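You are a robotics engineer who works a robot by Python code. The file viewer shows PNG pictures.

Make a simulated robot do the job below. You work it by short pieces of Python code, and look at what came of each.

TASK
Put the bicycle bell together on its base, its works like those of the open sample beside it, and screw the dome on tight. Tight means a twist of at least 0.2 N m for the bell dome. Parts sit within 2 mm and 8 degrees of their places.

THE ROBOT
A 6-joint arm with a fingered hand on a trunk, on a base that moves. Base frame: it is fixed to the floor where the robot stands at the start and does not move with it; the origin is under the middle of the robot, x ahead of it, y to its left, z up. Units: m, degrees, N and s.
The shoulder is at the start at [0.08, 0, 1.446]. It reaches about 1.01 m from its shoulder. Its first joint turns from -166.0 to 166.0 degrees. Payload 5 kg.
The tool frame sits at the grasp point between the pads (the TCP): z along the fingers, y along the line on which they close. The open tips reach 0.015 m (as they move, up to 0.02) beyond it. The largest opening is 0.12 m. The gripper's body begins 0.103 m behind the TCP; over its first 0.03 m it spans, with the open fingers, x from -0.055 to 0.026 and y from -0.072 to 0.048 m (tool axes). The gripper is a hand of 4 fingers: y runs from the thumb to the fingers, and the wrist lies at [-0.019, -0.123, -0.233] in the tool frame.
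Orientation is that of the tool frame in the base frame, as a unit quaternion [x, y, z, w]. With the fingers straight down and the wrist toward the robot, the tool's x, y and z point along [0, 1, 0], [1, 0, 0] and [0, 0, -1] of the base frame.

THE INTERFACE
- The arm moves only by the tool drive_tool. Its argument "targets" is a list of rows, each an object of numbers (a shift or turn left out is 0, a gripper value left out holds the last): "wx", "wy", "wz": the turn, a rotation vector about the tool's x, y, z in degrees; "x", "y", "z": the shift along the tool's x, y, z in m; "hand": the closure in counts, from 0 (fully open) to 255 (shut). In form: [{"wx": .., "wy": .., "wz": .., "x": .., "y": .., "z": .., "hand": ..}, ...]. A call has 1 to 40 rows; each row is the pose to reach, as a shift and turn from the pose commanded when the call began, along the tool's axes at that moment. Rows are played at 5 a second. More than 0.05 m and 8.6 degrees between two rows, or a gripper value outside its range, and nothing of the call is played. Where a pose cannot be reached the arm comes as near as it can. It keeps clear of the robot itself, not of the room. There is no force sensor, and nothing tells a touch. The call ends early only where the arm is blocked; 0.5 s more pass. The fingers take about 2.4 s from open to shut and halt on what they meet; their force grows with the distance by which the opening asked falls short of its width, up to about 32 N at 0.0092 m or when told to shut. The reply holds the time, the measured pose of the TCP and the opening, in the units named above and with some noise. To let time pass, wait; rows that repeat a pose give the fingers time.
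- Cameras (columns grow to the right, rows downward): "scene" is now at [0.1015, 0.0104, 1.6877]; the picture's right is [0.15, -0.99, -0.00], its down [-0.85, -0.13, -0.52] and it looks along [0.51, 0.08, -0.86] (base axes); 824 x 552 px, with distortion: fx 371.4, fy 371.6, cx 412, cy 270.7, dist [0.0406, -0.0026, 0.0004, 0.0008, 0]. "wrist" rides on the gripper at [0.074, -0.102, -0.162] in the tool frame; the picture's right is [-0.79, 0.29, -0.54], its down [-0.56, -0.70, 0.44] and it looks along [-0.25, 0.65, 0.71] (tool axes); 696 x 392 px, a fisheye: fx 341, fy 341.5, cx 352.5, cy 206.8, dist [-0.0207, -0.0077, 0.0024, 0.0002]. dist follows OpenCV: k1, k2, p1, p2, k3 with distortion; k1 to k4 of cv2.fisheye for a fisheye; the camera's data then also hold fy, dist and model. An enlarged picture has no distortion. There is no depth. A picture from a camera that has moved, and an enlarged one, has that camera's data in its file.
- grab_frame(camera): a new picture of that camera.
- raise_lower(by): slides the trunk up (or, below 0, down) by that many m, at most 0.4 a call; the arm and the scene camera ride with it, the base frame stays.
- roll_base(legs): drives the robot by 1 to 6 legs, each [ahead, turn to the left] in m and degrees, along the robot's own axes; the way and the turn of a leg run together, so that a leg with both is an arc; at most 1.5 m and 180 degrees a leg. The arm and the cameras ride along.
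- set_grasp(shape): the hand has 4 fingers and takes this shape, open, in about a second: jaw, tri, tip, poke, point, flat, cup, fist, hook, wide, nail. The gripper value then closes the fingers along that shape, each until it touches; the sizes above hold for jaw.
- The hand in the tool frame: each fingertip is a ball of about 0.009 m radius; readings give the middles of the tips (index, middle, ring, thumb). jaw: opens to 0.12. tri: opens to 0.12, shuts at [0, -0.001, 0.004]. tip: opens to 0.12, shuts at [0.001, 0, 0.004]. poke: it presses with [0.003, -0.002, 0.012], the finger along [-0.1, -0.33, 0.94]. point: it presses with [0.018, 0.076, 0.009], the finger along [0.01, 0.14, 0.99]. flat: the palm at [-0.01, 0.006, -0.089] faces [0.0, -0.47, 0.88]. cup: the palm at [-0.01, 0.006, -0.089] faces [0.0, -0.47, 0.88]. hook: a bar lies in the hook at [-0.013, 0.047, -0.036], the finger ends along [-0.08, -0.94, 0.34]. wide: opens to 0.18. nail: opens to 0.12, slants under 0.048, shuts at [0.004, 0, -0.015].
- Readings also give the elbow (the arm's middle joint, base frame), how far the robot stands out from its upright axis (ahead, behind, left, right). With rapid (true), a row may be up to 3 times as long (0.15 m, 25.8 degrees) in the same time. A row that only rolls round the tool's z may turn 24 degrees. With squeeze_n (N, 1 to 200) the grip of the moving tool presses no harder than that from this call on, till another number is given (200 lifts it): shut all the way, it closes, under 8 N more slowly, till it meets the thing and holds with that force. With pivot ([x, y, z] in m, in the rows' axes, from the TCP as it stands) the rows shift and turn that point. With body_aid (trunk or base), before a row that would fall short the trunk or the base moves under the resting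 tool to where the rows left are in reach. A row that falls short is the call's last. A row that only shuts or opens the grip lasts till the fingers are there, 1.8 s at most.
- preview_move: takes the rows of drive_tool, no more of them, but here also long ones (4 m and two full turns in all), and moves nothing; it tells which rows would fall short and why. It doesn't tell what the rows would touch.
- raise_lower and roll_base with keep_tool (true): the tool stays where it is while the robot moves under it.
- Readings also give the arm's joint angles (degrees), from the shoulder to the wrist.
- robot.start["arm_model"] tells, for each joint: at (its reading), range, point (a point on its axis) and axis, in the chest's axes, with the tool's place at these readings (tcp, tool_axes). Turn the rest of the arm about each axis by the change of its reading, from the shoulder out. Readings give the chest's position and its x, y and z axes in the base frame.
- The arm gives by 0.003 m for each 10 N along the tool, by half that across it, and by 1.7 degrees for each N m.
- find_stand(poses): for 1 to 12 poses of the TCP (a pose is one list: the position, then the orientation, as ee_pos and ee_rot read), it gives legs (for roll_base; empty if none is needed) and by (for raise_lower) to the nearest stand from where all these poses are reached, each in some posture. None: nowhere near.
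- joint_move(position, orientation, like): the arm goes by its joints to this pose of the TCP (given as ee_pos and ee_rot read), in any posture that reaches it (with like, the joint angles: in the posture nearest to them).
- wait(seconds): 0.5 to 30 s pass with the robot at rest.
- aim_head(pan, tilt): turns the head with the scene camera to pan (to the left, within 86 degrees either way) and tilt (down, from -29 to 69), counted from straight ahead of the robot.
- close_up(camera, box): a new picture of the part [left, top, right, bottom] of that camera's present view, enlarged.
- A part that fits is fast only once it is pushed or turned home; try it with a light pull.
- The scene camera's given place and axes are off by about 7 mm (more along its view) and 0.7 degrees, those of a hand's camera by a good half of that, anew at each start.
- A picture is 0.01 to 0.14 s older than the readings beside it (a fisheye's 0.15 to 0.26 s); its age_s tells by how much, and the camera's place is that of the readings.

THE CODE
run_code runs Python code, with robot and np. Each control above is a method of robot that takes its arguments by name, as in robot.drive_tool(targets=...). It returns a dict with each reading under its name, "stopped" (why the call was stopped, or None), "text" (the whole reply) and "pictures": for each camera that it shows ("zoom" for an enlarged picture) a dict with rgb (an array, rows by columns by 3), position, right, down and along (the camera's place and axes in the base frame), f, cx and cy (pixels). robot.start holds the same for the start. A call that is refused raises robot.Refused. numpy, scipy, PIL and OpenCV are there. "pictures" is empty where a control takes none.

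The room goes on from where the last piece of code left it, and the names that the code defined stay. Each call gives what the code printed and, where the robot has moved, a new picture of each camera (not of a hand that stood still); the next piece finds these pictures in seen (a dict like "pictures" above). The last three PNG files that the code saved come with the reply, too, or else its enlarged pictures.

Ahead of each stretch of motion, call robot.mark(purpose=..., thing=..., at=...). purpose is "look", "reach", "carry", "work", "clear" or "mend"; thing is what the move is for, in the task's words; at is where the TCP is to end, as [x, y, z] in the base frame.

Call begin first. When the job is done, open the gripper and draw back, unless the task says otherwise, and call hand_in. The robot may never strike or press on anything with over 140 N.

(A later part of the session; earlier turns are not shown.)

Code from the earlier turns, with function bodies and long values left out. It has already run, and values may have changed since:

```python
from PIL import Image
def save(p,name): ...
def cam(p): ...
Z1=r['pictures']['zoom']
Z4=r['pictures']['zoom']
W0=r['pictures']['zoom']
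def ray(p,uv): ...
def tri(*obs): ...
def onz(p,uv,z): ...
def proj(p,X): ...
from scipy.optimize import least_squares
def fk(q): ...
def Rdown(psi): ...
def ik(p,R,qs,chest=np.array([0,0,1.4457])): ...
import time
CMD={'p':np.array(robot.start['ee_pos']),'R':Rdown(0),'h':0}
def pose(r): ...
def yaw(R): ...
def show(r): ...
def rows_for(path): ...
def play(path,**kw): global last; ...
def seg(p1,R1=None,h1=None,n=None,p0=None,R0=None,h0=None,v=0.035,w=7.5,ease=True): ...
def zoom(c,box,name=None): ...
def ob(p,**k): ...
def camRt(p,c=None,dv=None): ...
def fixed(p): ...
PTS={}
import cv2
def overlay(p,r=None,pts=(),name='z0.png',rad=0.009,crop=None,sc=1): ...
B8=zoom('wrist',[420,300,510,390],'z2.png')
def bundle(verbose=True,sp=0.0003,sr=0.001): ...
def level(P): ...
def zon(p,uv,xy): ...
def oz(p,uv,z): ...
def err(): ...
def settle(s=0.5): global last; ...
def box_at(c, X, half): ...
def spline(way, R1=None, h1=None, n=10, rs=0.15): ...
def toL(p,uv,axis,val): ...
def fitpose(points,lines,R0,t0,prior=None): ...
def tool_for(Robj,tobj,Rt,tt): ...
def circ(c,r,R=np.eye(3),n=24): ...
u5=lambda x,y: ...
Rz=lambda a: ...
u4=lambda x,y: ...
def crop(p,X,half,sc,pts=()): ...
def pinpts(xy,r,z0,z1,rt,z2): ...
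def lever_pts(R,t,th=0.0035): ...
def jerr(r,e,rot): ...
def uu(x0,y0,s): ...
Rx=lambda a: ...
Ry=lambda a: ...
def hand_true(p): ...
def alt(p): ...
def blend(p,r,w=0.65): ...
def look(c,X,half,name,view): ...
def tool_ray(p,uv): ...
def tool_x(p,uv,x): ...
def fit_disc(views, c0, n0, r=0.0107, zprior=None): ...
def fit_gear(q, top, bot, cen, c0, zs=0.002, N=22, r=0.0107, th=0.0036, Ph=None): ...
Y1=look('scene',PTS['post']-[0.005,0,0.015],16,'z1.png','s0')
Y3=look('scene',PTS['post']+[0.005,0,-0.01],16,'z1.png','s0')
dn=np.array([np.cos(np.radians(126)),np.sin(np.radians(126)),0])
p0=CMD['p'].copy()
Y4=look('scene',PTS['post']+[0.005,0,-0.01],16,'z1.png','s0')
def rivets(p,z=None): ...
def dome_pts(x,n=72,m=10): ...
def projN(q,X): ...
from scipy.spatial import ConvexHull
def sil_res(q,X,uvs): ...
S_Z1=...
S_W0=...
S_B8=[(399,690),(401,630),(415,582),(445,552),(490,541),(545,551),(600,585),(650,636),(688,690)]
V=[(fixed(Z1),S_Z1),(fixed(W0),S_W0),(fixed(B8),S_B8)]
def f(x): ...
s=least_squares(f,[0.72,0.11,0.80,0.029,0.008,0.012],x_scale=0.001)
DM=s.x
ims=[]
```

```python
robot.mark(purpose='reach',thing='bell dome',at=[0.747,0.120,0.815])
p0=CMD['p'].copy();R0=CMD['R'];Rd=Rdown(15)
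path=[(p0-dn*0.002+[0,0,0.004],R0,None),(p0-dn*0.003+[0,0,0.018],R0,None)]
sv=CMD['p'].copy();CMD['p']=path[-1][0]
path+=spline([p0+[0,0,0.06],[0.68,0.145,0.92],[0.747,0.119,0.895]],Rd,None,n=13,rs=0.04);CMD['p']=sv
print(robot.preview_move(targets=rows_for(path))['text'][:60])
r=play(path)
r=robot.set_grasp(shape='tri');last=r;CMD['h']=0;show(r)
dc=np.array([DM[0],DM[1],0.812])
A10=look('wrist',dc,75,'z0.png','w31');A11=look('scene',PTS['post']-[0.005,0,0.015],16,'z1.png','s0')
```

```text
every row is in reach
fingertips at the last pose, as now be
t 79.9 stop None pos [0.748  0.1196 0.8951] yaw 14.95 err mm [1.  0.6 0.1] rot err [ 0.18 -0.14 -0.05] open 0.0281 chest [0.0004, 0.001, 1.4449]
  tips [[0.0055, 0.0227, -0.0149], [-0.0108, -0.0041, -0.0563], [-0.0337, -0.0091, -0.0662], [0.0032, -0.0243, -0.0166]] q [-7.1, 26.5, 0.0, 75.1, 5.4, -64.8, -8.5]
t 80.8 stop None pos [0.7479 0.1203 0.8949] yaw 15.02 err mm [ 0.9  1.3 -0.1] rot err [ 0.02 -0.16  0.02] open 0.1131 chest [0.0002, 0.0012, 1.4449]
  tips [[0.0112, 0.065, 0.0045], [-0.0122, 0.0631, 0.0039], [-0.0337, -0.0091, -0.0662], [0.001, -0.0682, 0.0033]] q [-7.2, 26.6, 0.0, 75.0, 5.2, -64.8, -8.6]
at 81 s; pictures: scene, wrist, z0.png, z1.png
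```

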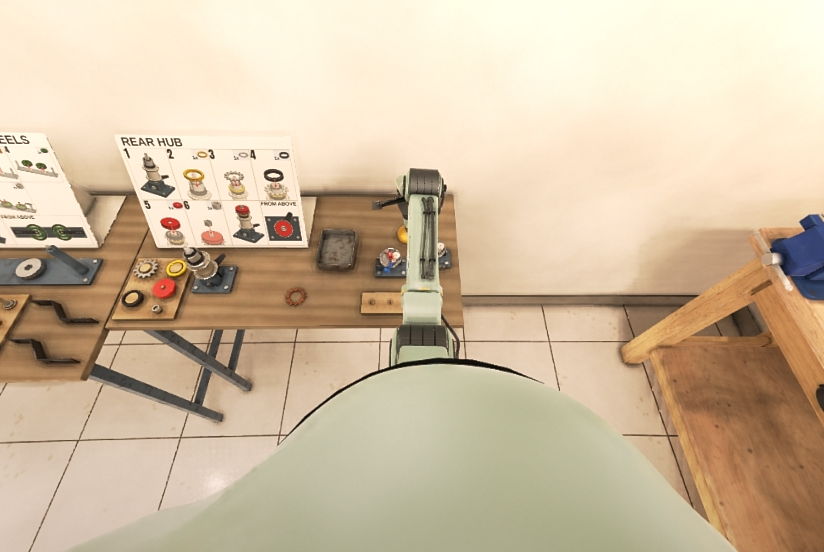

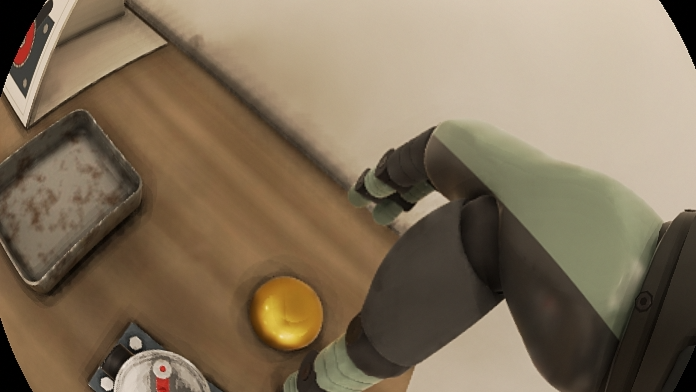

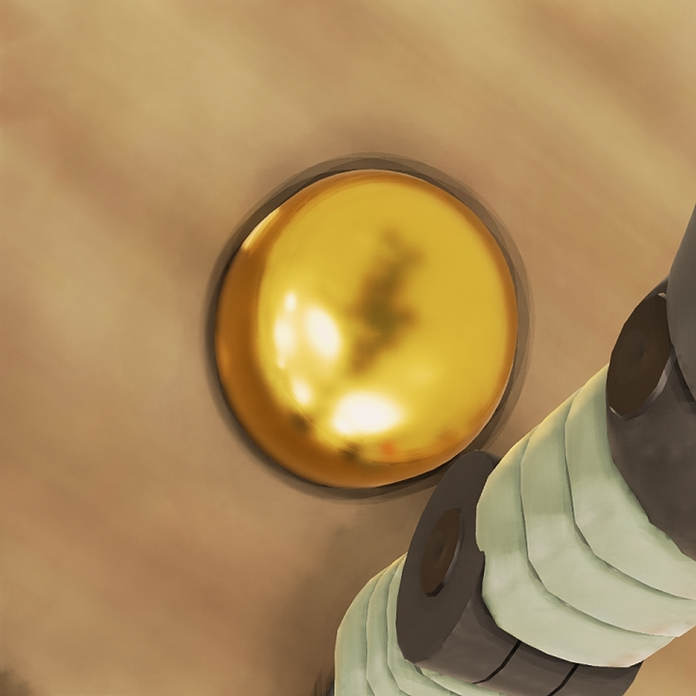

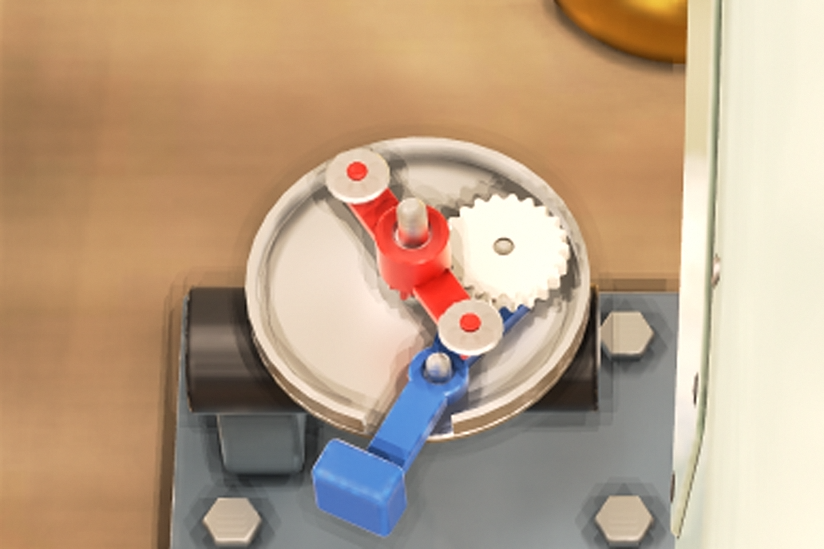

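```python
def edge_pts(p,c,angs,r0,r1):
    # outermost gold-to-background step along rays from c
    im=cv2.GaussianBlur(p['rgb'].astype(np.float32),(0,0),0.7);sat=(im[...,0]-im[...,2])/(im[...,0]+im[...,2]+20)
    out=[]
    for a in np.radians(angs):
        t=np.arange(r0,r1,0.25);x=c[0]+t*np.cos(a);y=c[1]+t*np.sin(a)
        if x.min()<1 or y.min()<1 or x.max()>im.shape[1]-2 or y.max()>im.shape[0]-2: 
            k=(x>1)&(y>1)&(x<im.shape[1]-2)&(y<im.shape[0]-2);t,x,y=t[k],x[k],y[k]
        if len(t)<20: continue
        v=cv2.remap(sat,x.astype(np.float32)[None],y.astype(np.float32)[None],cv2.INTER_LINEAR)[0]
        g=v[:-6]-v[6:];i=np.argmax(g)
        if g[i]>0.06: out.append((x[i+3],y[i+3]))
    return np.array(out)
def draw(p,uvs,X=None):
    im=p['rgb'].copy()
    for v in uvs: cv2.circle(im,tuple(int(round(t*16)) for t in v),20,(255,0,255),-1,cv2.LINE_AA,4)
    if X is not None:
        uv=projN(fixed(p),X);H=ConvexHull(uv);cv2.polylines(im,[np.round(uv[H.vertices]*16).astype(np.int32)],True,(0,0,255),1,cv2.LINE_AA,4)
    return im
S_A10=[(216,340),(222,285),(245,238),(285,200),(330,177),(375,170),(420,176),(465,200),(498,242),(515,290),(516,340),(505,392),(480,435),(425,474),(370,487),(320,480),(272,452),(235,405)]
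ang=np.radians([0,8,18,28,38,48,58,75])
def prof(x):
    R_,h1=x[0],x[1];pr=[(R_,0),(R_,h1)]
    for a,l in zip(ang[1:],x[2:]): pr.append((pr[-1][0]-l*np.sin(a),pr[-1][1]+l*np.cos(a)))
    return np.array(pr)
def rev(pr,c,Rm=np.eye(3),n=96):
    a=np.linspace(0,2*np.pi,n,endpoint=False);return np.array([[r*np.cos(b),r*np.sin(b),z] for r,z in pr for b in a])@Rm.T+c
V=[(fixed(Z1),S_Z1,1.2),(fixed(W0),S_W0,1.5),(fixed(B8),S_B8,2),(fixed(A10),S_A10,1.5)]
def f(x):
    X=rev(prof(x[3:]),x[:3]);res=[]
    for i,(q,s_,sg) in enumerate(V): res.append(sil_res(q,X,np.array(s_)+(x[-6:].reshape(3,2)[i-1] if i else 0))/sg)
    return np.concatenate(res+[[(x[2]-0.7998)/0.002,(x[4]-0.009)/0.004],(x[5:12]-0.0035)/0.002,x[-6:]/2.5])
x0=np.r_[0.747,0.120,0.80,0.03,0.009,[0.0035]*7,np.zeros(6)]
s=least_squares(f,x0,x_scale=np.r_[[0.001]*12,[2]*6],diff_step=None);DX=s.x;PR=prof(DX[3:12]);print(DX[:3],DX[-6:],s.cost);print(np.round(PR*1000,1))
X=rev(PR,DX[:3]);Image.fromarray(draw(A10,S_A10,X)[140:520,180:560]).resize((950,950),Image.BICUBIC).save('z0.png');Image.fromarray(draw(B8,S_B8,X)[480:,380:]).resize((948,648),Image.BICUBIC).save('z1.png')
```

```text
[0.7461 0.1197 0.8007] [ 0.2783  2.2859  4.1339  1.1328 -3.8009 -1.7425] 45.6465320309756
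[[30.4  0. ]
 [30.4  6.7]
 [30.1  8.8]
 [29.1 11.9]
 [28.  14. ]
 [25.7 16.9]
 [22.  20.2]
 [19.1 22.1]
 [15.7 23. ]]
at 81 s; pictures: z0.png, z1.png
```

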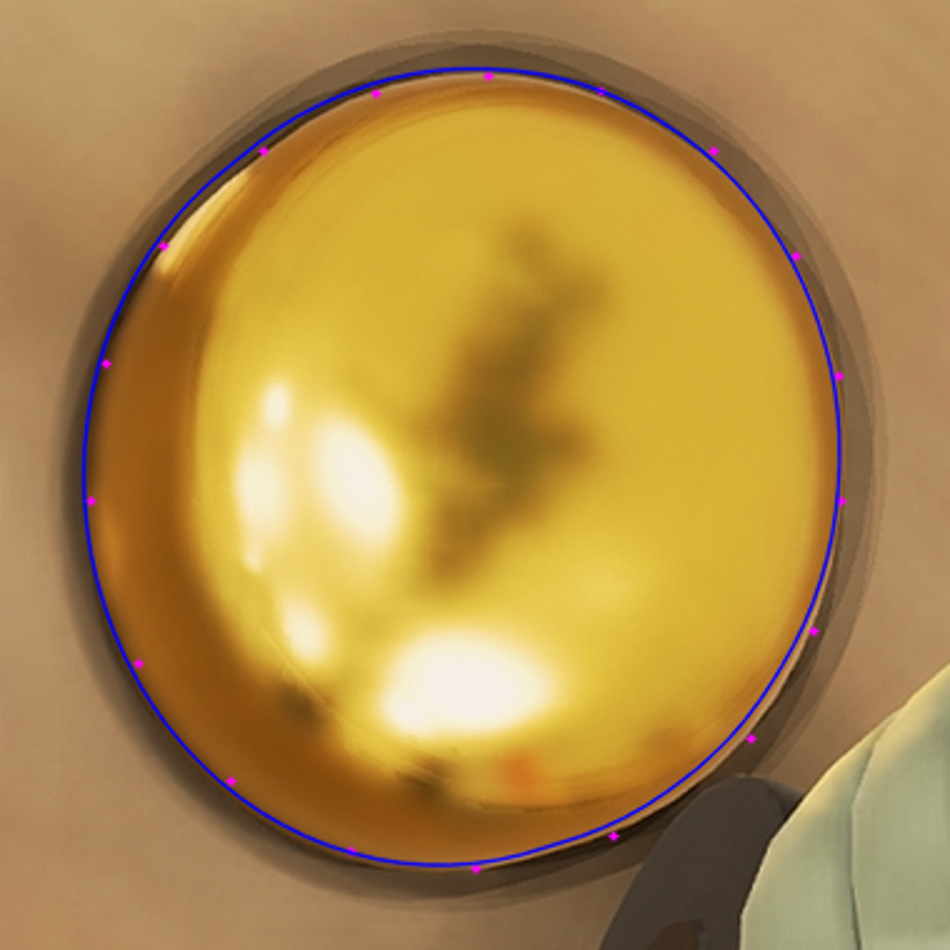

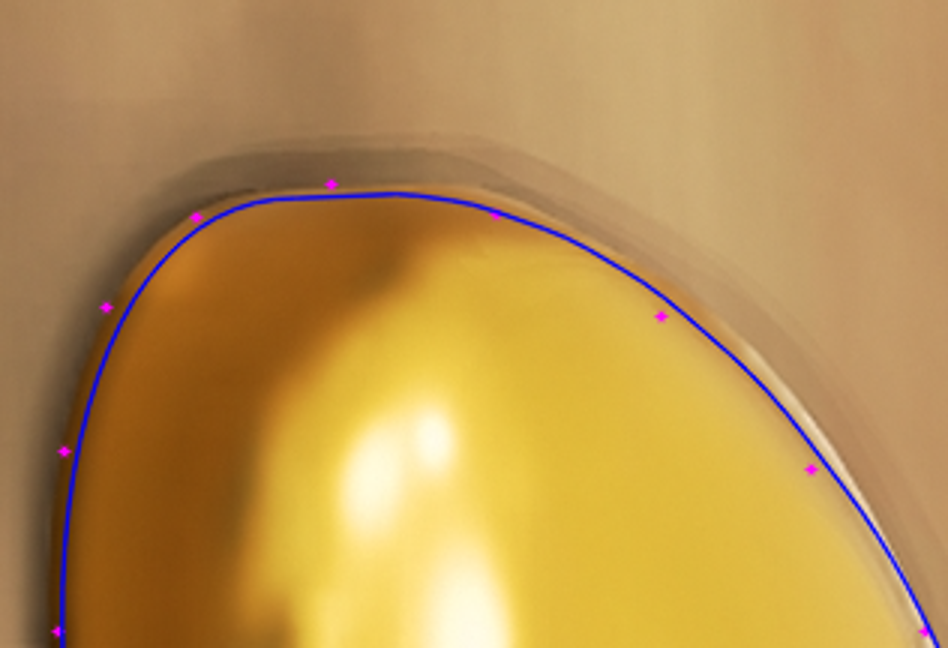

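```python
dcen=np.array([0.7463,0.1198,0.8005])
pt=np.array([dcen[0],dcen[1],0.8152])-Rd@np.array([0,-0.0015,0]);e=err()
CMD['h']=0
path=seg(pt-e,Rd,None,n=7)
hs_=[30,60,78,78,78,78,78];path=[(p,R_,h) for (p,R_,_),h in zip(path,hs_)]
r=play(path);settle()
A12=look('wrist',dcen+[0,0,0.01],80,'z0.png','w32')
Image.fromarray(draw(A12,[],rev(PR,dcen))).save('z0.png')
```

```text
t 85.3 stop None pos [0.753  0.1208 0.8334] yaw 15.06 err mm [ 6.2  1.9 18.1] rot err [ 0.26 -3.24  0.04] open 0.083 chest [-0.004, -0.001, 1.4449]
  tips [[0.0114, 0.0498, 0.0058], [-0.0112, 0.0467, 0.0024], [-0.0337, -0.0091, -0.0662], [-0.0002, -0.0527, 0.0041]] q [-7.3, 26.1, 0.0, 64.0, 5.9, -50.4, -10.1]
t 85.8 stop None pos [0.7522 0.1218 0.8344] yaw 15.14 err mm [ 5.4  2.9 19.1] rot err [ 0.33 -3.72  0.11] open 0.0829 chest [-0.0045, -0.0003, 1.444]
  tips [[0.0114, 0.0498, 0.0058], [-0.011, 0.047, 0.0024], [-0.0337, -0.0091, -0.0662], [-0.0002, -0.0527, 0.0041]] q [-7.2, 25.8, 0.0, 64.5, 6.1, -50.3, -10.3]
at 86 s; pictures: scene, wrist, z0.png
```

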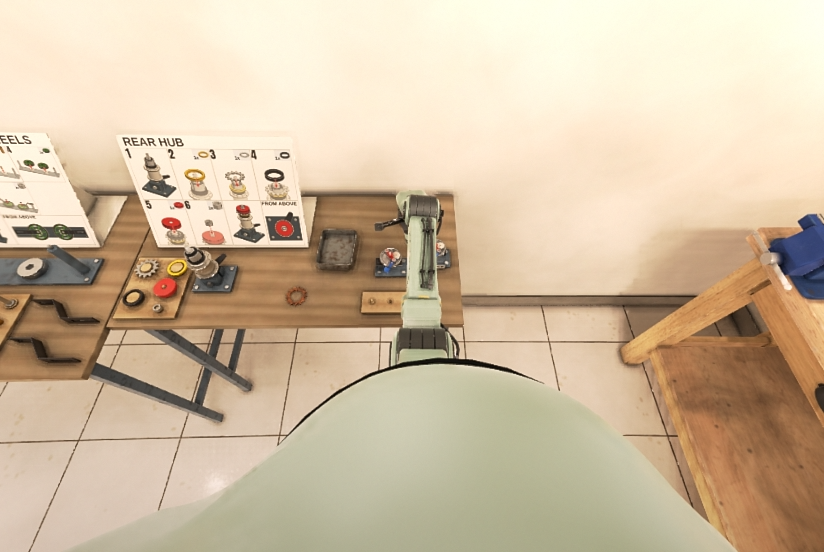

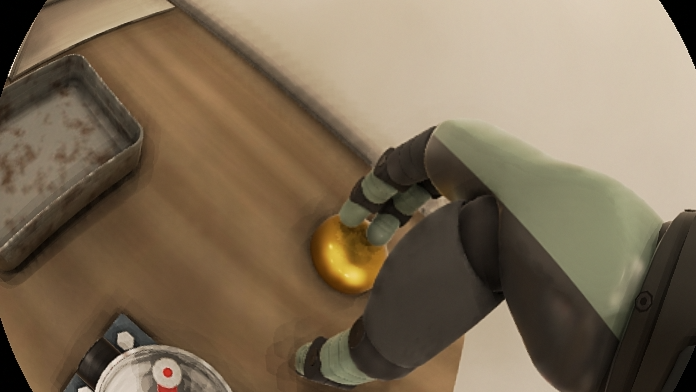

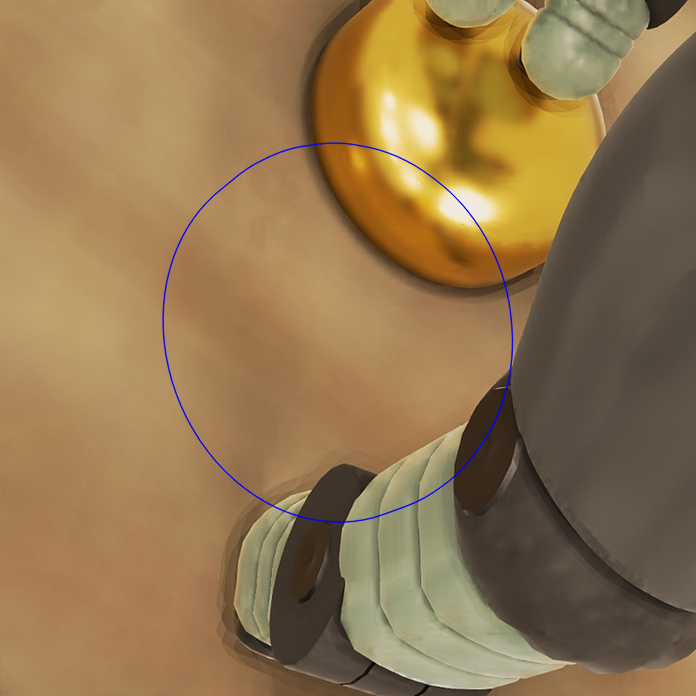

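```python
robot.mark(purpose='mend',thing='bell dome',at=[0.76,0.123,0.875])
S=[(330,32),(314,95),(316,140),(335,195),(372,243),(420,275),(470,288),(515,281),(545,265),(604,130)]
q=fixed(A12);s=least_squares(lambda x:sil_res(q,rev(PR,np.array([x[0],x[1],0.8005])),S),[0.80,0.135],x_scale=0.001);print(s.x,np.round(s.fun,1))
p0=CMD['p'].copy()
tg=np.array([s.x[0],s.x[1],0.862])-[0.0005,0.0012,0]
path=[(p0+[0,0,0.01],Rd,None),(p0+[0,0,0.022],Rd,None),(p0+[0.001,0,0.036],Rd,None)]
sv=CMD['p'].copy();CMD['p']=path[-1][0];path+=spline([p0+[0.004,0,0.052],tg+[0,0,0.003],tg],Rd,None,n=5);CMD['p']=sv
print(robot.preview_move(targets=rows_for(path))['text'][:300])
```

```text
[0.7953 0.1243] [ 5.3 -1.6 -0.4  1.2  1.  -0.6 -0.5  1.3  1.4  3.6]
every row is in reach
fingertips at the last pose, as now bent (base frame): [[0.84, 0.148, 0.857], [0.843, 0.126, 0.859], [0.795, 0.09, 0.928], [0.745, 0.111, 0.858]]
at 86 s; pictures: scene, wrist
```

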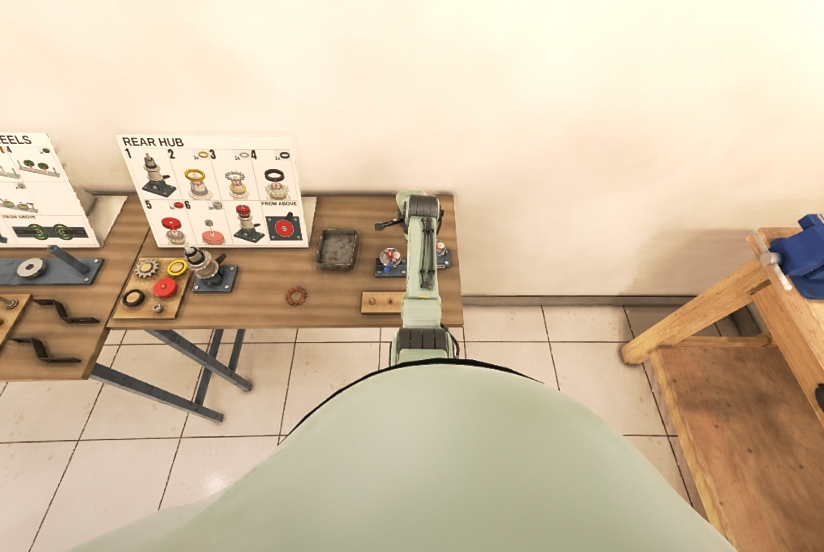

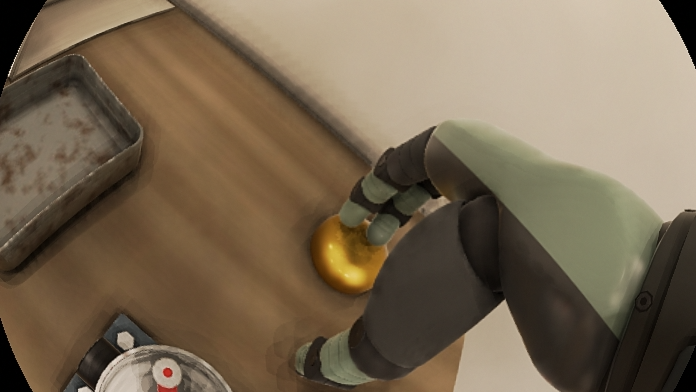

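```python
def unscene(p,uv):
    K=np.array([[p['f'],0,p['cx']],[0,p['fy'],p['cy']],[0,0,1]]);u=cv2.undistortPoints(np.array([[uv]],float),K,np.array(p['dist']))[0,0];return (p['cx']+p['f']*u[0],p['cy']+p['f']*u[1])
ps=dict(robot.start['pictures']['scene']);ps['cam']='scene';ps['view']='s0'
for uv in((400,195),(453,194),(330,195)): print('table far edge',oz(ps,unscene(ps,uv),0.80))
for uv in((480,305),(520,305),(600,305)): print('wall foot',oz(ps,unscene(ps,uv),0.0))
```

```text
table far edge [0.8975 0.1679 0.8   ]
table far edge [0.9262 0.0026 0.8   ]
table far edge [0.8645 0.3863 0.8   ]
wall foot [ 0.9479 -0.209   0.    ]
wall foot [ 0.9775 -0.406   0.    ]
wall foot [ 1.0367 -0.7956 -0.    ]
at 86 s; pictures: none, as the robot has not moved
```

```python
r=play(path);settle()
dcen=np.array([s.x[0],s.x[1],0.8005])
A13=look('wrist',dcen+[0,0,0.01],80,None,'w33');A14=look('scene',PTS['post']-[0.005,0,0.015],16,'z1.png','s0')
Image.fromarray(draw(A13,[],rev(PR,dcen))).save('z0.png')
print(rivets(A14)[0],last['robot x, y, heading'])
```

```text
t 87.7 stop None pos [0.7952 0.1255 0.8621] yaw 15.11 err mm [0.4 2.4 0.1] rot err [-0.07 -0.09  0.11] open 0.0853 chest [0.0001, 0.0006, 1.4444]
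  tips [[0.0114, 0.0498, 0.0058], [-0.0122, 0.0519, 0.0055], [-0.0337, -0.0091, -0.0662], [-0.0002, -0.0527, 0.0041]] q [-7.0, 35.2, 0.0, 54.7, 6.0, -53.3, -10.1]
t 88.2 stop None pos [0.7952 0.1255 0.8621] yaw 15.11 err mm [0.4 2.4 0.1] rot err [-0.07 -0.09  0.11] open 0.0853 chest [-0.0, 0.0006, 1.4444]
  tips [[0.0114, 0.0498, 0.0058], [-0.0122, 0.0519, 0.0055], [-0.0337, -0.0091, -0.0662], [-0.0002, -0.0527, 0.0041]] q [-7.0, 35.1, 0.0, 54.8, 6.0, -53.2, -10.1]
[array([356.4322, 170.6271]), array([469.6166, 322.415 ])] [-0.0, -0.0025, -0.0]
at 88 s; pictures: scene, wrist, z1.png, z0.png
```

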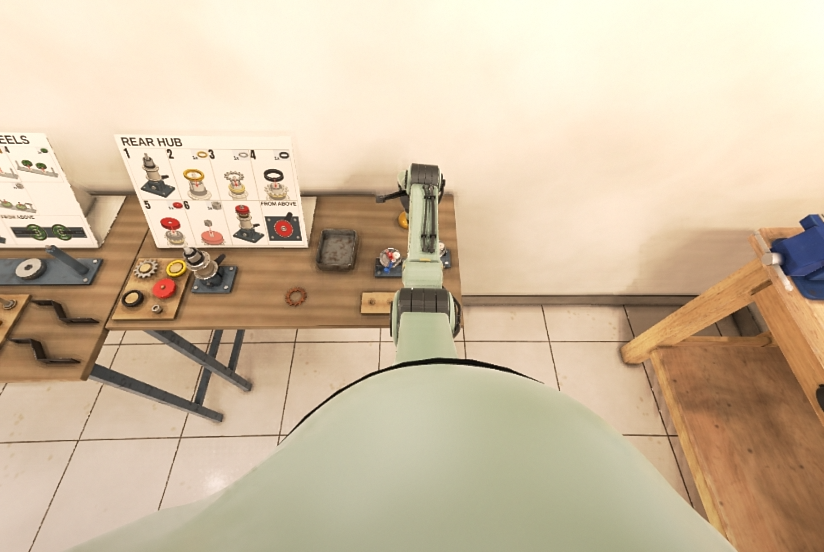

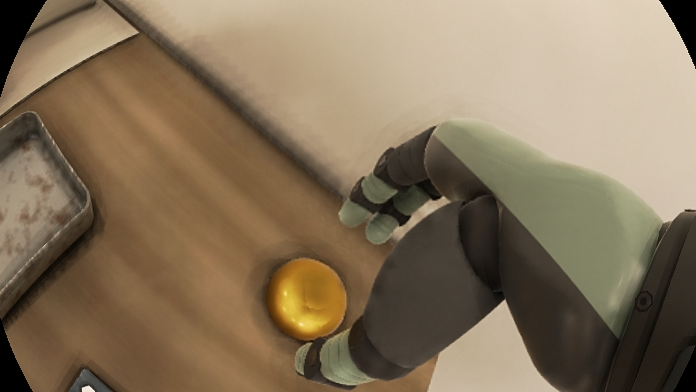

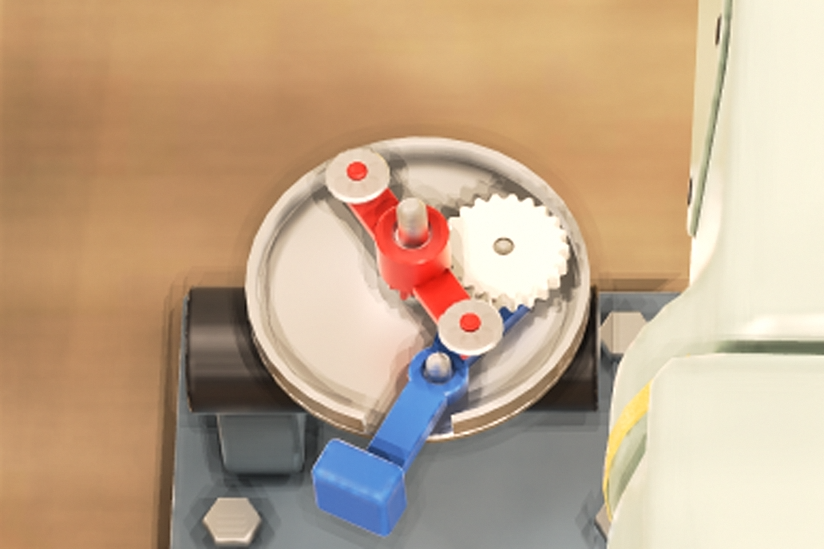

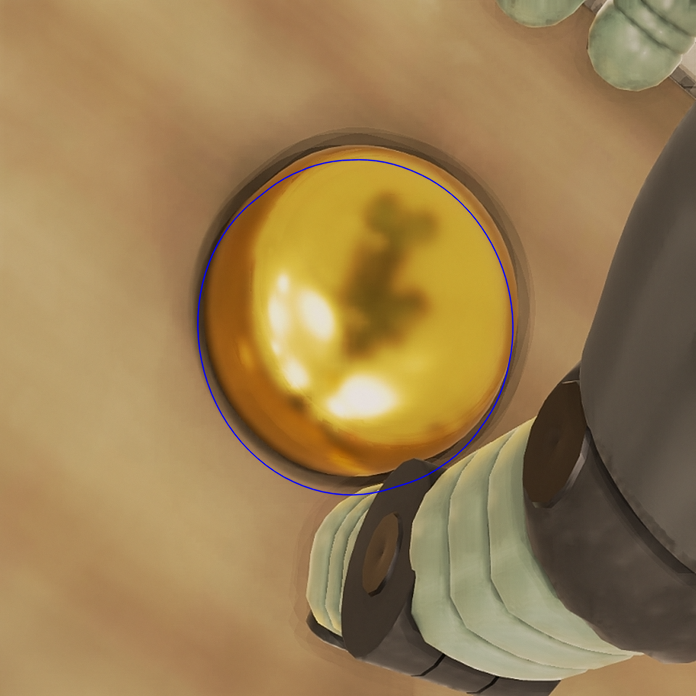

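```python
def trace(p,X,rng=22,n=72,thr=None):
    q=fixed(p);uv=projN(q,X);H=ConvexHull(uv);C=uv[H.vertices];c=C.mean(0)
    im=cv2.GaussianBlur(p['rgb'].astype(np.float32),(0,0),0.6);g=(im[...,2]+2)/(im[...,0]+2)
    out=[]
    for a in np.linspace(0,2*np.pi,n,endpoint=False):
        d=np.array([np.cos(a),np.sin(a)]);E=H.equations;den=E[:,:2]@d;t0=np.min(np.where(den>1e-9,-(E[:,:2]@c+E[:,2])/np.maximum(den,1e-9),1e9))
        t=np.arange(t0-rng,t0+rng,0.25);xy=c+t[:,None]*d
        if xy.min()<1 or xy[:,0].max()>g.shape[1]-2 or xy[:,1].max()>g.shape[0]-2: continue
        v=cv2.remap(g,xy[:,0].astype(np.float32)[None],xy[:,1].astype(np.float32)[None],cv2.INTER_LINEAR)[0]
        if v.min()>0.33: continue
        gr=v[8:]-v[:-8];gr[v[:-8]>0.4]=-1;i=np.argmax(gr)
        if gr[i]>0.1: out.append(xy[i+4])
    return np.array(out)
S13=trace(A13,rev(PR,dcen+[0.003,0,0]))
q=fixed(A13);s=least_squares(lambda x:sil_res(q,rev(PR,np.array([x[0],x[1],0.8005])),S13),dcen[:2],x_scale=0.001,loss='cauchy');print(s.x,np.round(s.fun,1))
S10=trace(A10,rev(PR,DX[:3]),10);SZ1=trace(Z1,rev(PR,DX[:3]),7);SW0=trace(W0,rev(PR,DX[:3]),8);SB8=trace(B8,rev(PR,DX[:3]),14,n=160)
ims=[draw(A13,S13)[120:520,160:560],draw(A10,S10)[130:530,170:570],cv2.resize(draw(Z1,SZ1)[30:230,245:445],(400,400)),cv2.resize(draw(W0,SW0)[110:370,210:470],(400,400)),cv2.resize(draw(B8,SB8)[396:,396:],(400,400)),np.zeros((400,400,3),np.uint8)]
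Image.fromarray(np.vstack([np.hstack(ims[:3]),np.hstack(ims[3:])])).save('z0.png')
```

```text
[0.798  0.1255] [ 2.1  3.2  3.2  2.3  2.  -0.6 -1.4 -0.6 -0.1 -0.6 -0.7 -0.5  2.9  1.5  0.5 -6.1 -4.2  0.3 -0.4  0.3 -0.5  0.5  0.4 -0.2  0.  -0.2 -0.6 -0.3  0.
  0.2  0.6  0.6 -0.2  0.3  0.3 -0.7 -0.4  0.2 -0.1  0.  -0.3  0.4  0.4 -0.2 -0.1  0.2  0.3  1.3 -1.5 -1.2  0.1 -0.9  0.2 -0.3 -0.4 -1.   3.5  3.4
  4.3  4.7  3.6]
at 88 s; pictures: z0.png
```

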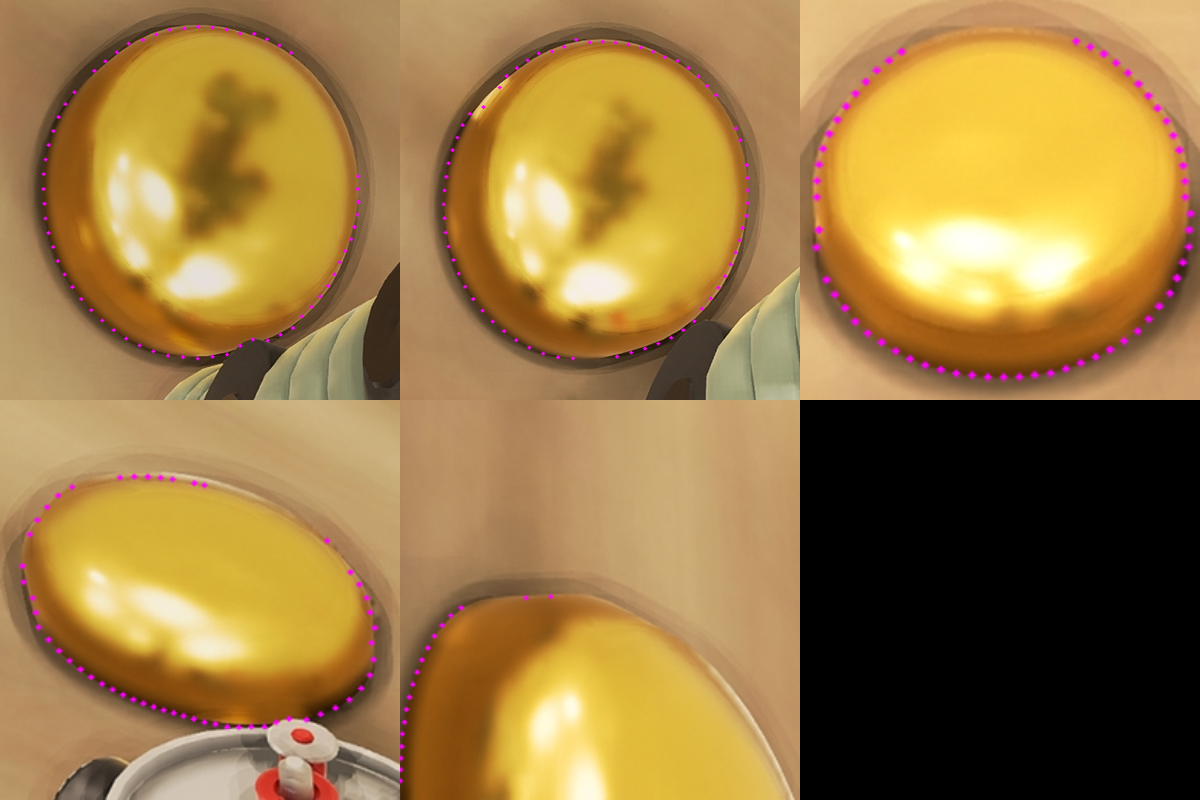

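```python
u=uu(380,480,3);SB=np.vstack([SB8,[u(*p) for p in[(450,185),(560,225),(680,290),(760,355),(830,440),(900,560),(935,635)]]])
ang=np.radians([0,4,18,28,38,48,58,75])
V=[(fixed(Z1),SZ1,0.7),(fixed(W0),SW0,1.2),(fixed(B8),SB,1.2),(fixed(A10),S10,1),(fixed(A13),S13,1)]
def f(x):
    pr=prof(x[3:12]);X=rev(pr,x[:3]);X2=rev(pr,np.r_[x[18:20],x[2]]);res=[]
    for i,(q,s_,sg) in enumerate(V): res.append(sil_res(q,X2 if i==4 else X,np.array(s_)+(x[12:18].reshape(3,2)[i-1] if 0<i<4 else 0))/sg)
    return np.concatenate(res+[[(x[2]-0.7998)/0.002,(x[4]-0.009)/0.004],(x[5:12]-0.0035)/0.002,x[12:18]/2.5])
s=least_squares(f,np.r_[DX[:12],np.zeros(6),0.798,0.1255],x_scale=np.r_[[0.001]*12,[2]*6,0.001,0.001],loss='soft_l1');DX=s.x;PR=prof(DX[3:12]);print(DX[:3],DX[12:],s.cost);print(np.round(PR*1000,1))
dcen=np.array([DX[18],DX[19],DX[2]])
robot.mark(purpose='reach',thing='bell dome',at=[dcen[0],dcen[1],0.815])
pt=np.array([dcen[0],dcen[1],0.8155])-Rd@np.array([0,-0.0015,0]);e=err()*[1,0.7,0]
r=play(seg(pt-e+[0,0,0.021],Rd,None,n=3));time.sleep(0.3)
A15=look('wrist',dcen+[0,0,0.01],80,None,'w34');Image.fromarray(draw(A15,[],rev(PR,dcen))).save('z0.png')
```

```text
[0.7443 0.1197 0.8021] [-3.4811 -1.6298  5.51   -0.0541 -2.7277  0.7988  0.797   0.1259] 99.69895377843659
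[[30.   0. ]
 [30.   8.1]
 [30.   8. ]
 [28.2 13.7]
 [26.  17.8]
 [26.9 16.7]
 [23.5 19.8]
 [20.5 21.6]
 [17.1 22.5]]
t 89.3 stop None pos [0.7974 0.1255 0.835 ] yaw 15.11 err mm [-0.6  0.9 -1.5] rot err [-0.07 -0.09  0.11] open 0.0853 chest [-0.0002, 0.0004, 1.4444]
  tips [[0.0114, 0.0498, 0.0058], [-0.0122, 0.0519, 0.0055], [-0.0337, -0.0091, -0.0662], [-0.0002, -0.0527, 0.0041]] q [-7.1, 36.7, 0.0, 47.6, 6.4, -47.6, -10.7]
at 89 s; pictures: scene, wrist, z0.png
```

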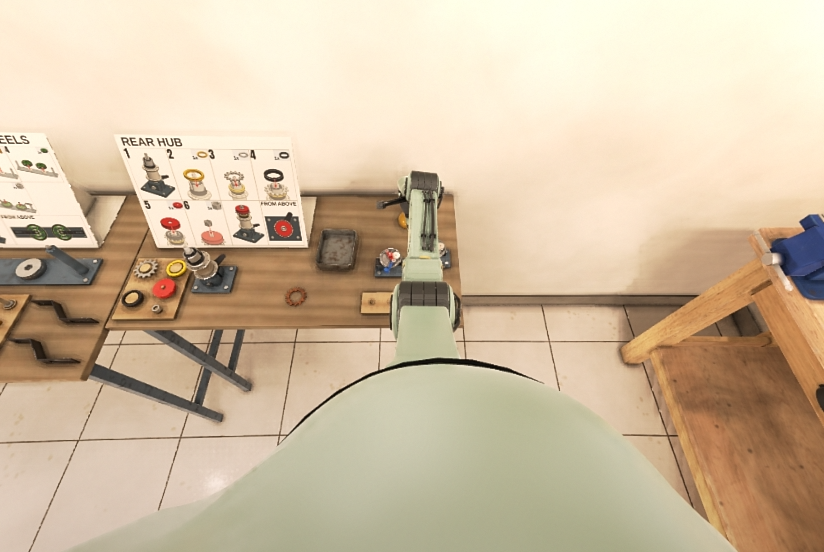

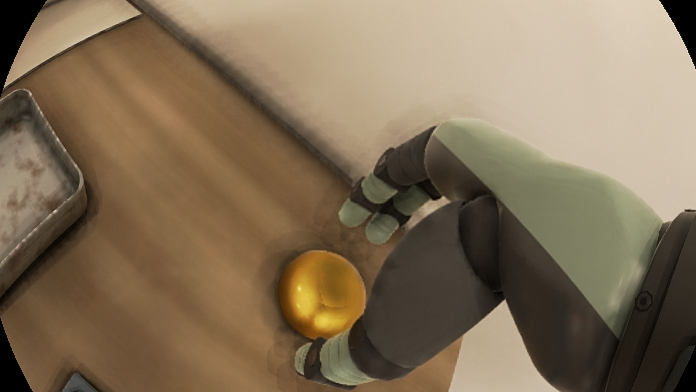

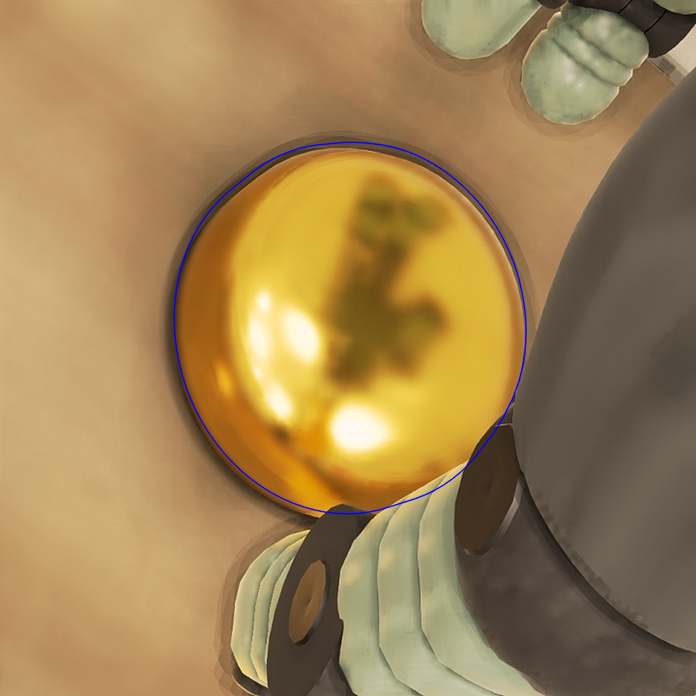

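```python
path=seg(CMD['p']+[-0.0003,-0.0002,-0.0198],Rd,95,n=4)
r=play(path);settle()
A16=look('wrist',dcen+[0,0,0.01],80,None,'w35');Image.fromarray(draw(A16,[],rev(PR,dcen))).save('z0.png')
```

```text
t 90.3 stop None pos [0.7972 0.1258 0.8162] yaw 15.11 err mm [-0.5  1.4 -0.5] rot err [-0.07 -0.09  0.11] open 0.076 chest [-0.0, 0.0005, 1.4443]
  tips [[0.0102, 0.0463, 0.0053], [-0.0104, 0.0455, 0.0042], [-0.0337, -0.0091, -0.0662], [-0.0003, -0.0466, 0.0046]] q [-7.1, 37.9, 0.0, 42.1, 6.9, -43.3, -11.5]
t 90.8 stop None pos [0.7973 0.1258 0.8164] yaw 15.11 err mm [-0.4  1.4 -0.3] rot err [ 0.02 -0.16  0.11] open 0.0765 chest [-0.0, 0.0005, 1.4444]
  tips [[0.0108, 0.047, 0.0049], [-0.0104, 0.0455, 0.0042], [-0.0325, -0.0084, -0.0643], [-0.0003, -0.0466, 0.0046]] q [-7.1, 37.8, 0.0, 42.2, 6.9, -43.3, -11.4]
at 91 s; pictures: scene, wrist, z0.png
```

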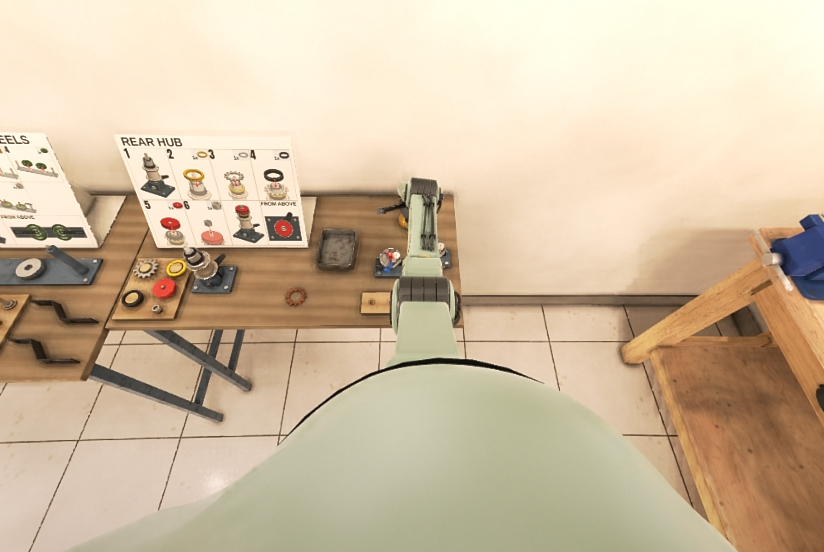

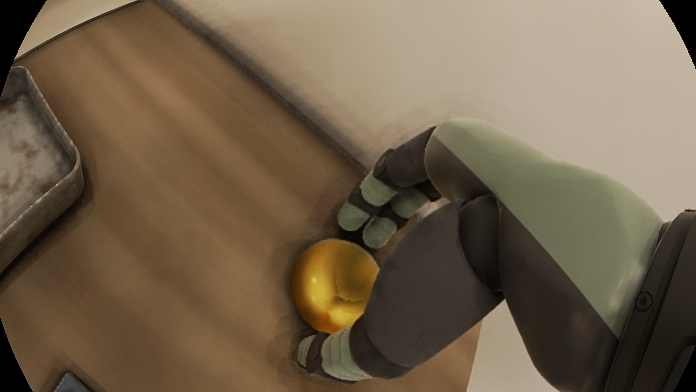

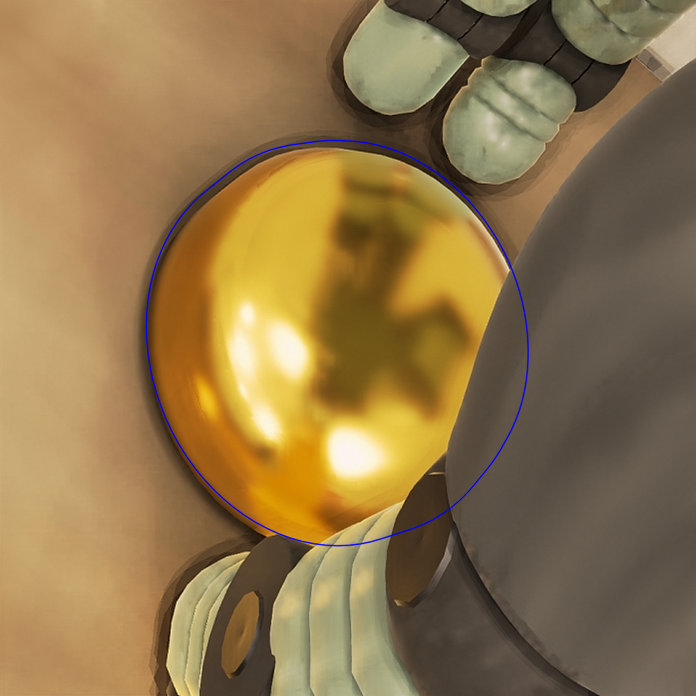

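```python
pn=CMD['p']+[0,0,-0.0008]
r=play([(pn,Rd,95),(pn,Rd,255)],squeeze_n=10);time.sleep(0.3)
A17=look('wrist',dcen+[0,0,0.01],80,None,'w36');Image.fromarray(draw(A17,[],rev(PR,dcen))).save('z0.png')
```

```text
t 92.5 stop None pos [0.7992 0.1254 0.8133] yaw 15.11 err mm [ 1.5  1.  -2.6] rot err [-0.07 -0.09  0.11] open 0.0531 chest [-0.0, 0.0005, 1.4443]
  tips [[0.0105, 0.0326, 0.004], [-0.0104, 0.0341, 0.0031], [-0.0332, -0.0078, -0.0681], [0.0009, -0.0389, 0.0037]] q [-7.1, 38.0, 0.0, 41.7, 6.9, -43.0, -11.5]
at 92 s; pictures: scene, wrist, z0.png
```

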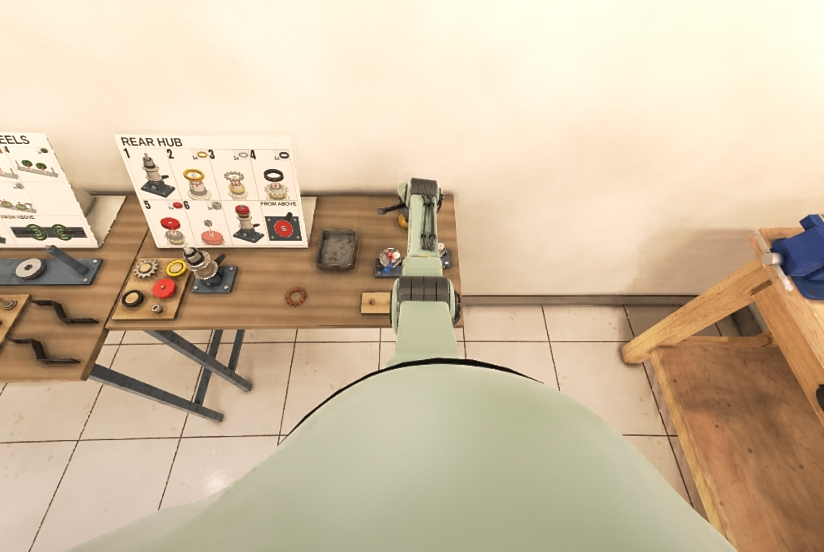

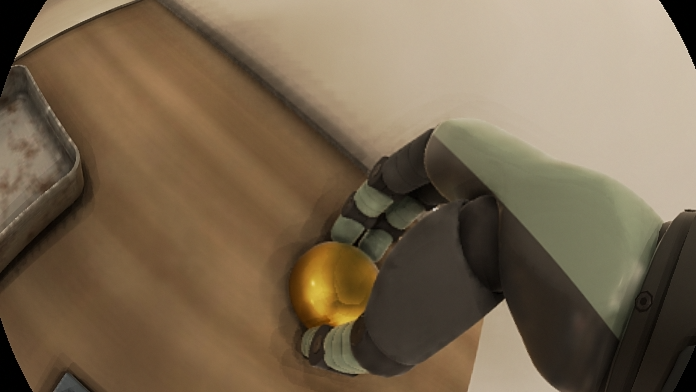

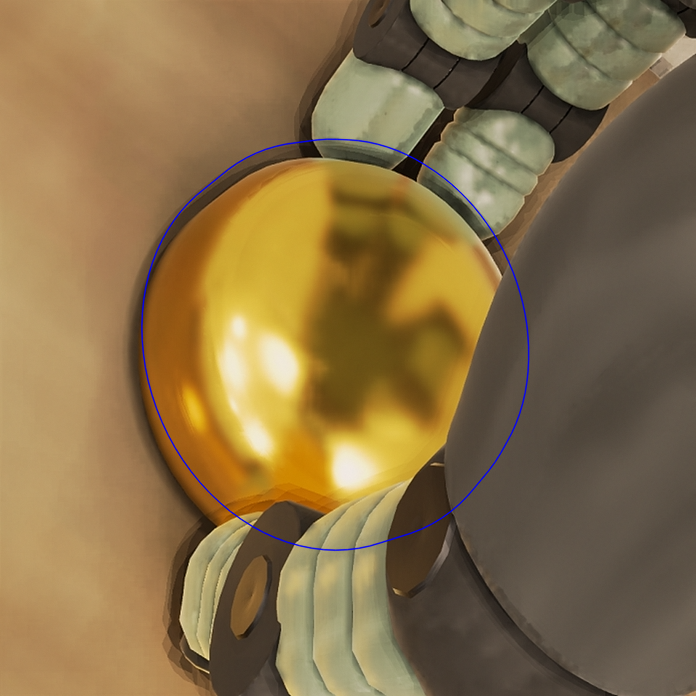

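```python
robot.mark(purpose='carry',thing='bell dome',at=[0.627,0.149,0.876])
p0=CMD['p'].copy();R0=CMD['R'];dt=np.array([0,-0.002,0.013]);Rs0=Rdown(122)
ph=np.array([*PTS['post'][:2],0.884])-Rs0@dt-np.array([0.0002,0.0012,0])
path=[(p0+[0,0,d],R0,None) for d in(0.004,0.013)]
sv=CMD['p'].copy();CMD['p']=p0+[0,0,0.013]
path+=spline([p0+[-0.01,0,0.10],[0.69,0.135,0.925],ph+[0.0,0.0,0.025],ph],Rs0,None,n=15,rs=0.08);CMD['p']=sv
print(np.array([p[0] for p in path]))
pv=robot.preview_move(targets=rows_for(path));print(pv['text'][:300])
if 'every row is in reach' in pv['text']:
    r=play(path);settle();P,R=pose(last);dcw=P+R@dt
    B10=look('wrist',dcw+[0,0,0.0],85,None,'w37');B11=look('scene',dcw+[-0.005,0,-0.005],20,None,'s0');B12=look('wrist',(PTS['b2']+PTS['lpin'])/2,65,'z2.png','w37')
    Image.fromarray(draw(B10,[],rev(PR,dcw))).save('z0.png');Image.fromarray(draw(B11,[],rev(PR,dcw))).save('z1.png')
    for p in(B12,B11): print({k:np.round(proj(fixed(p),PTS[k])) for k in('b1','b2','b3','lpin','gpin')})
```

```text
[[0.7977 0.1244 0.8199]
 [0.7977 0.1244 0.8289]
 [0.7958 0.1244 0.8403]
 [0.7911 0.1248 0.8546]
 [0.7827 0.1256 0.8697]
 [0.7701 0.1269 0.884 ]
 [0.7533 0.1289 0.8962]
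 [0.7334 0.1314 0.9057]
 [0.7119 0.1344 0.9121]
 [0.6905 0.1375 0.9156]
 [0.6709 0.1406 0.9165]
 [0.6543 0.1433 0.9153]
 [0.6417 0.1456 0.9125]
 [0.6332 0.1471 0.9086]
 [0.6283 0.1481 0.9044]
 [0.6262 0.1485 0.9003]
 [0.6258 0.1486 0.897 ]]
every row is in reach
fingertips at the last pose, as now bent (base frame): [[0.599, 0.172, 0.893], [0.617, 0.184, 0.893], [0.658, 0.16, 0.965], [0.646, 0.116, 0.894]]
t 96.4 stop None pos [0.6271 0.15   0.8973] yaw 122.16 err mm [1.3 1.4 0.3] rot err [ 0.17 -0.19  0.16] open 0.0504 chest [0.0001, 0.0006, 1.4443]
  tips [[0.0097, 0.0324, 0.0045], [-0.0118, 0.0329, 0.0048], [-0.0328, -0.005, -0.078], [0.0019, -0.0404, 0.004]] q [-5.1, 39.4, 0.0, 53.0, 34.4, -107.8, -110.8]
t 96.9 stop None pos [0.627  0.15   0.8972] yaw 121.94 err mm [1.2 1.4 0.2] rot err [ 0.17 -0.19 -0.06] open 0.0504 chest [-0.0, 0.0006, 1.4444]
  tips [[0.0113, 0.0314, 0.005], [-0.0118, 0.0329, 0.0048], [-0.0328, -0.005, -0.078], [-0.0002, -0.039, 0.0043]] q [-5.1, 39.4, 0.0, 53.1, 34.4, -107.7, -110.7]
{'b1': array([546., 165.]), 'b2': array([249., 402.]), 'b3': array([392., 597.]), 'lpin': array([523., 207.]), 'gpin': array([566., 371.])}
{'b1': array([256., 528.]), 'b2': array([597., 527.]), 'b3': array([598., 366.]), 'lpin': array([435., 390.]), 'gpin': array([492., 291.])}
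at 97 s; pictures: scene, wrist, z2.png, z0.png, z1.png
```

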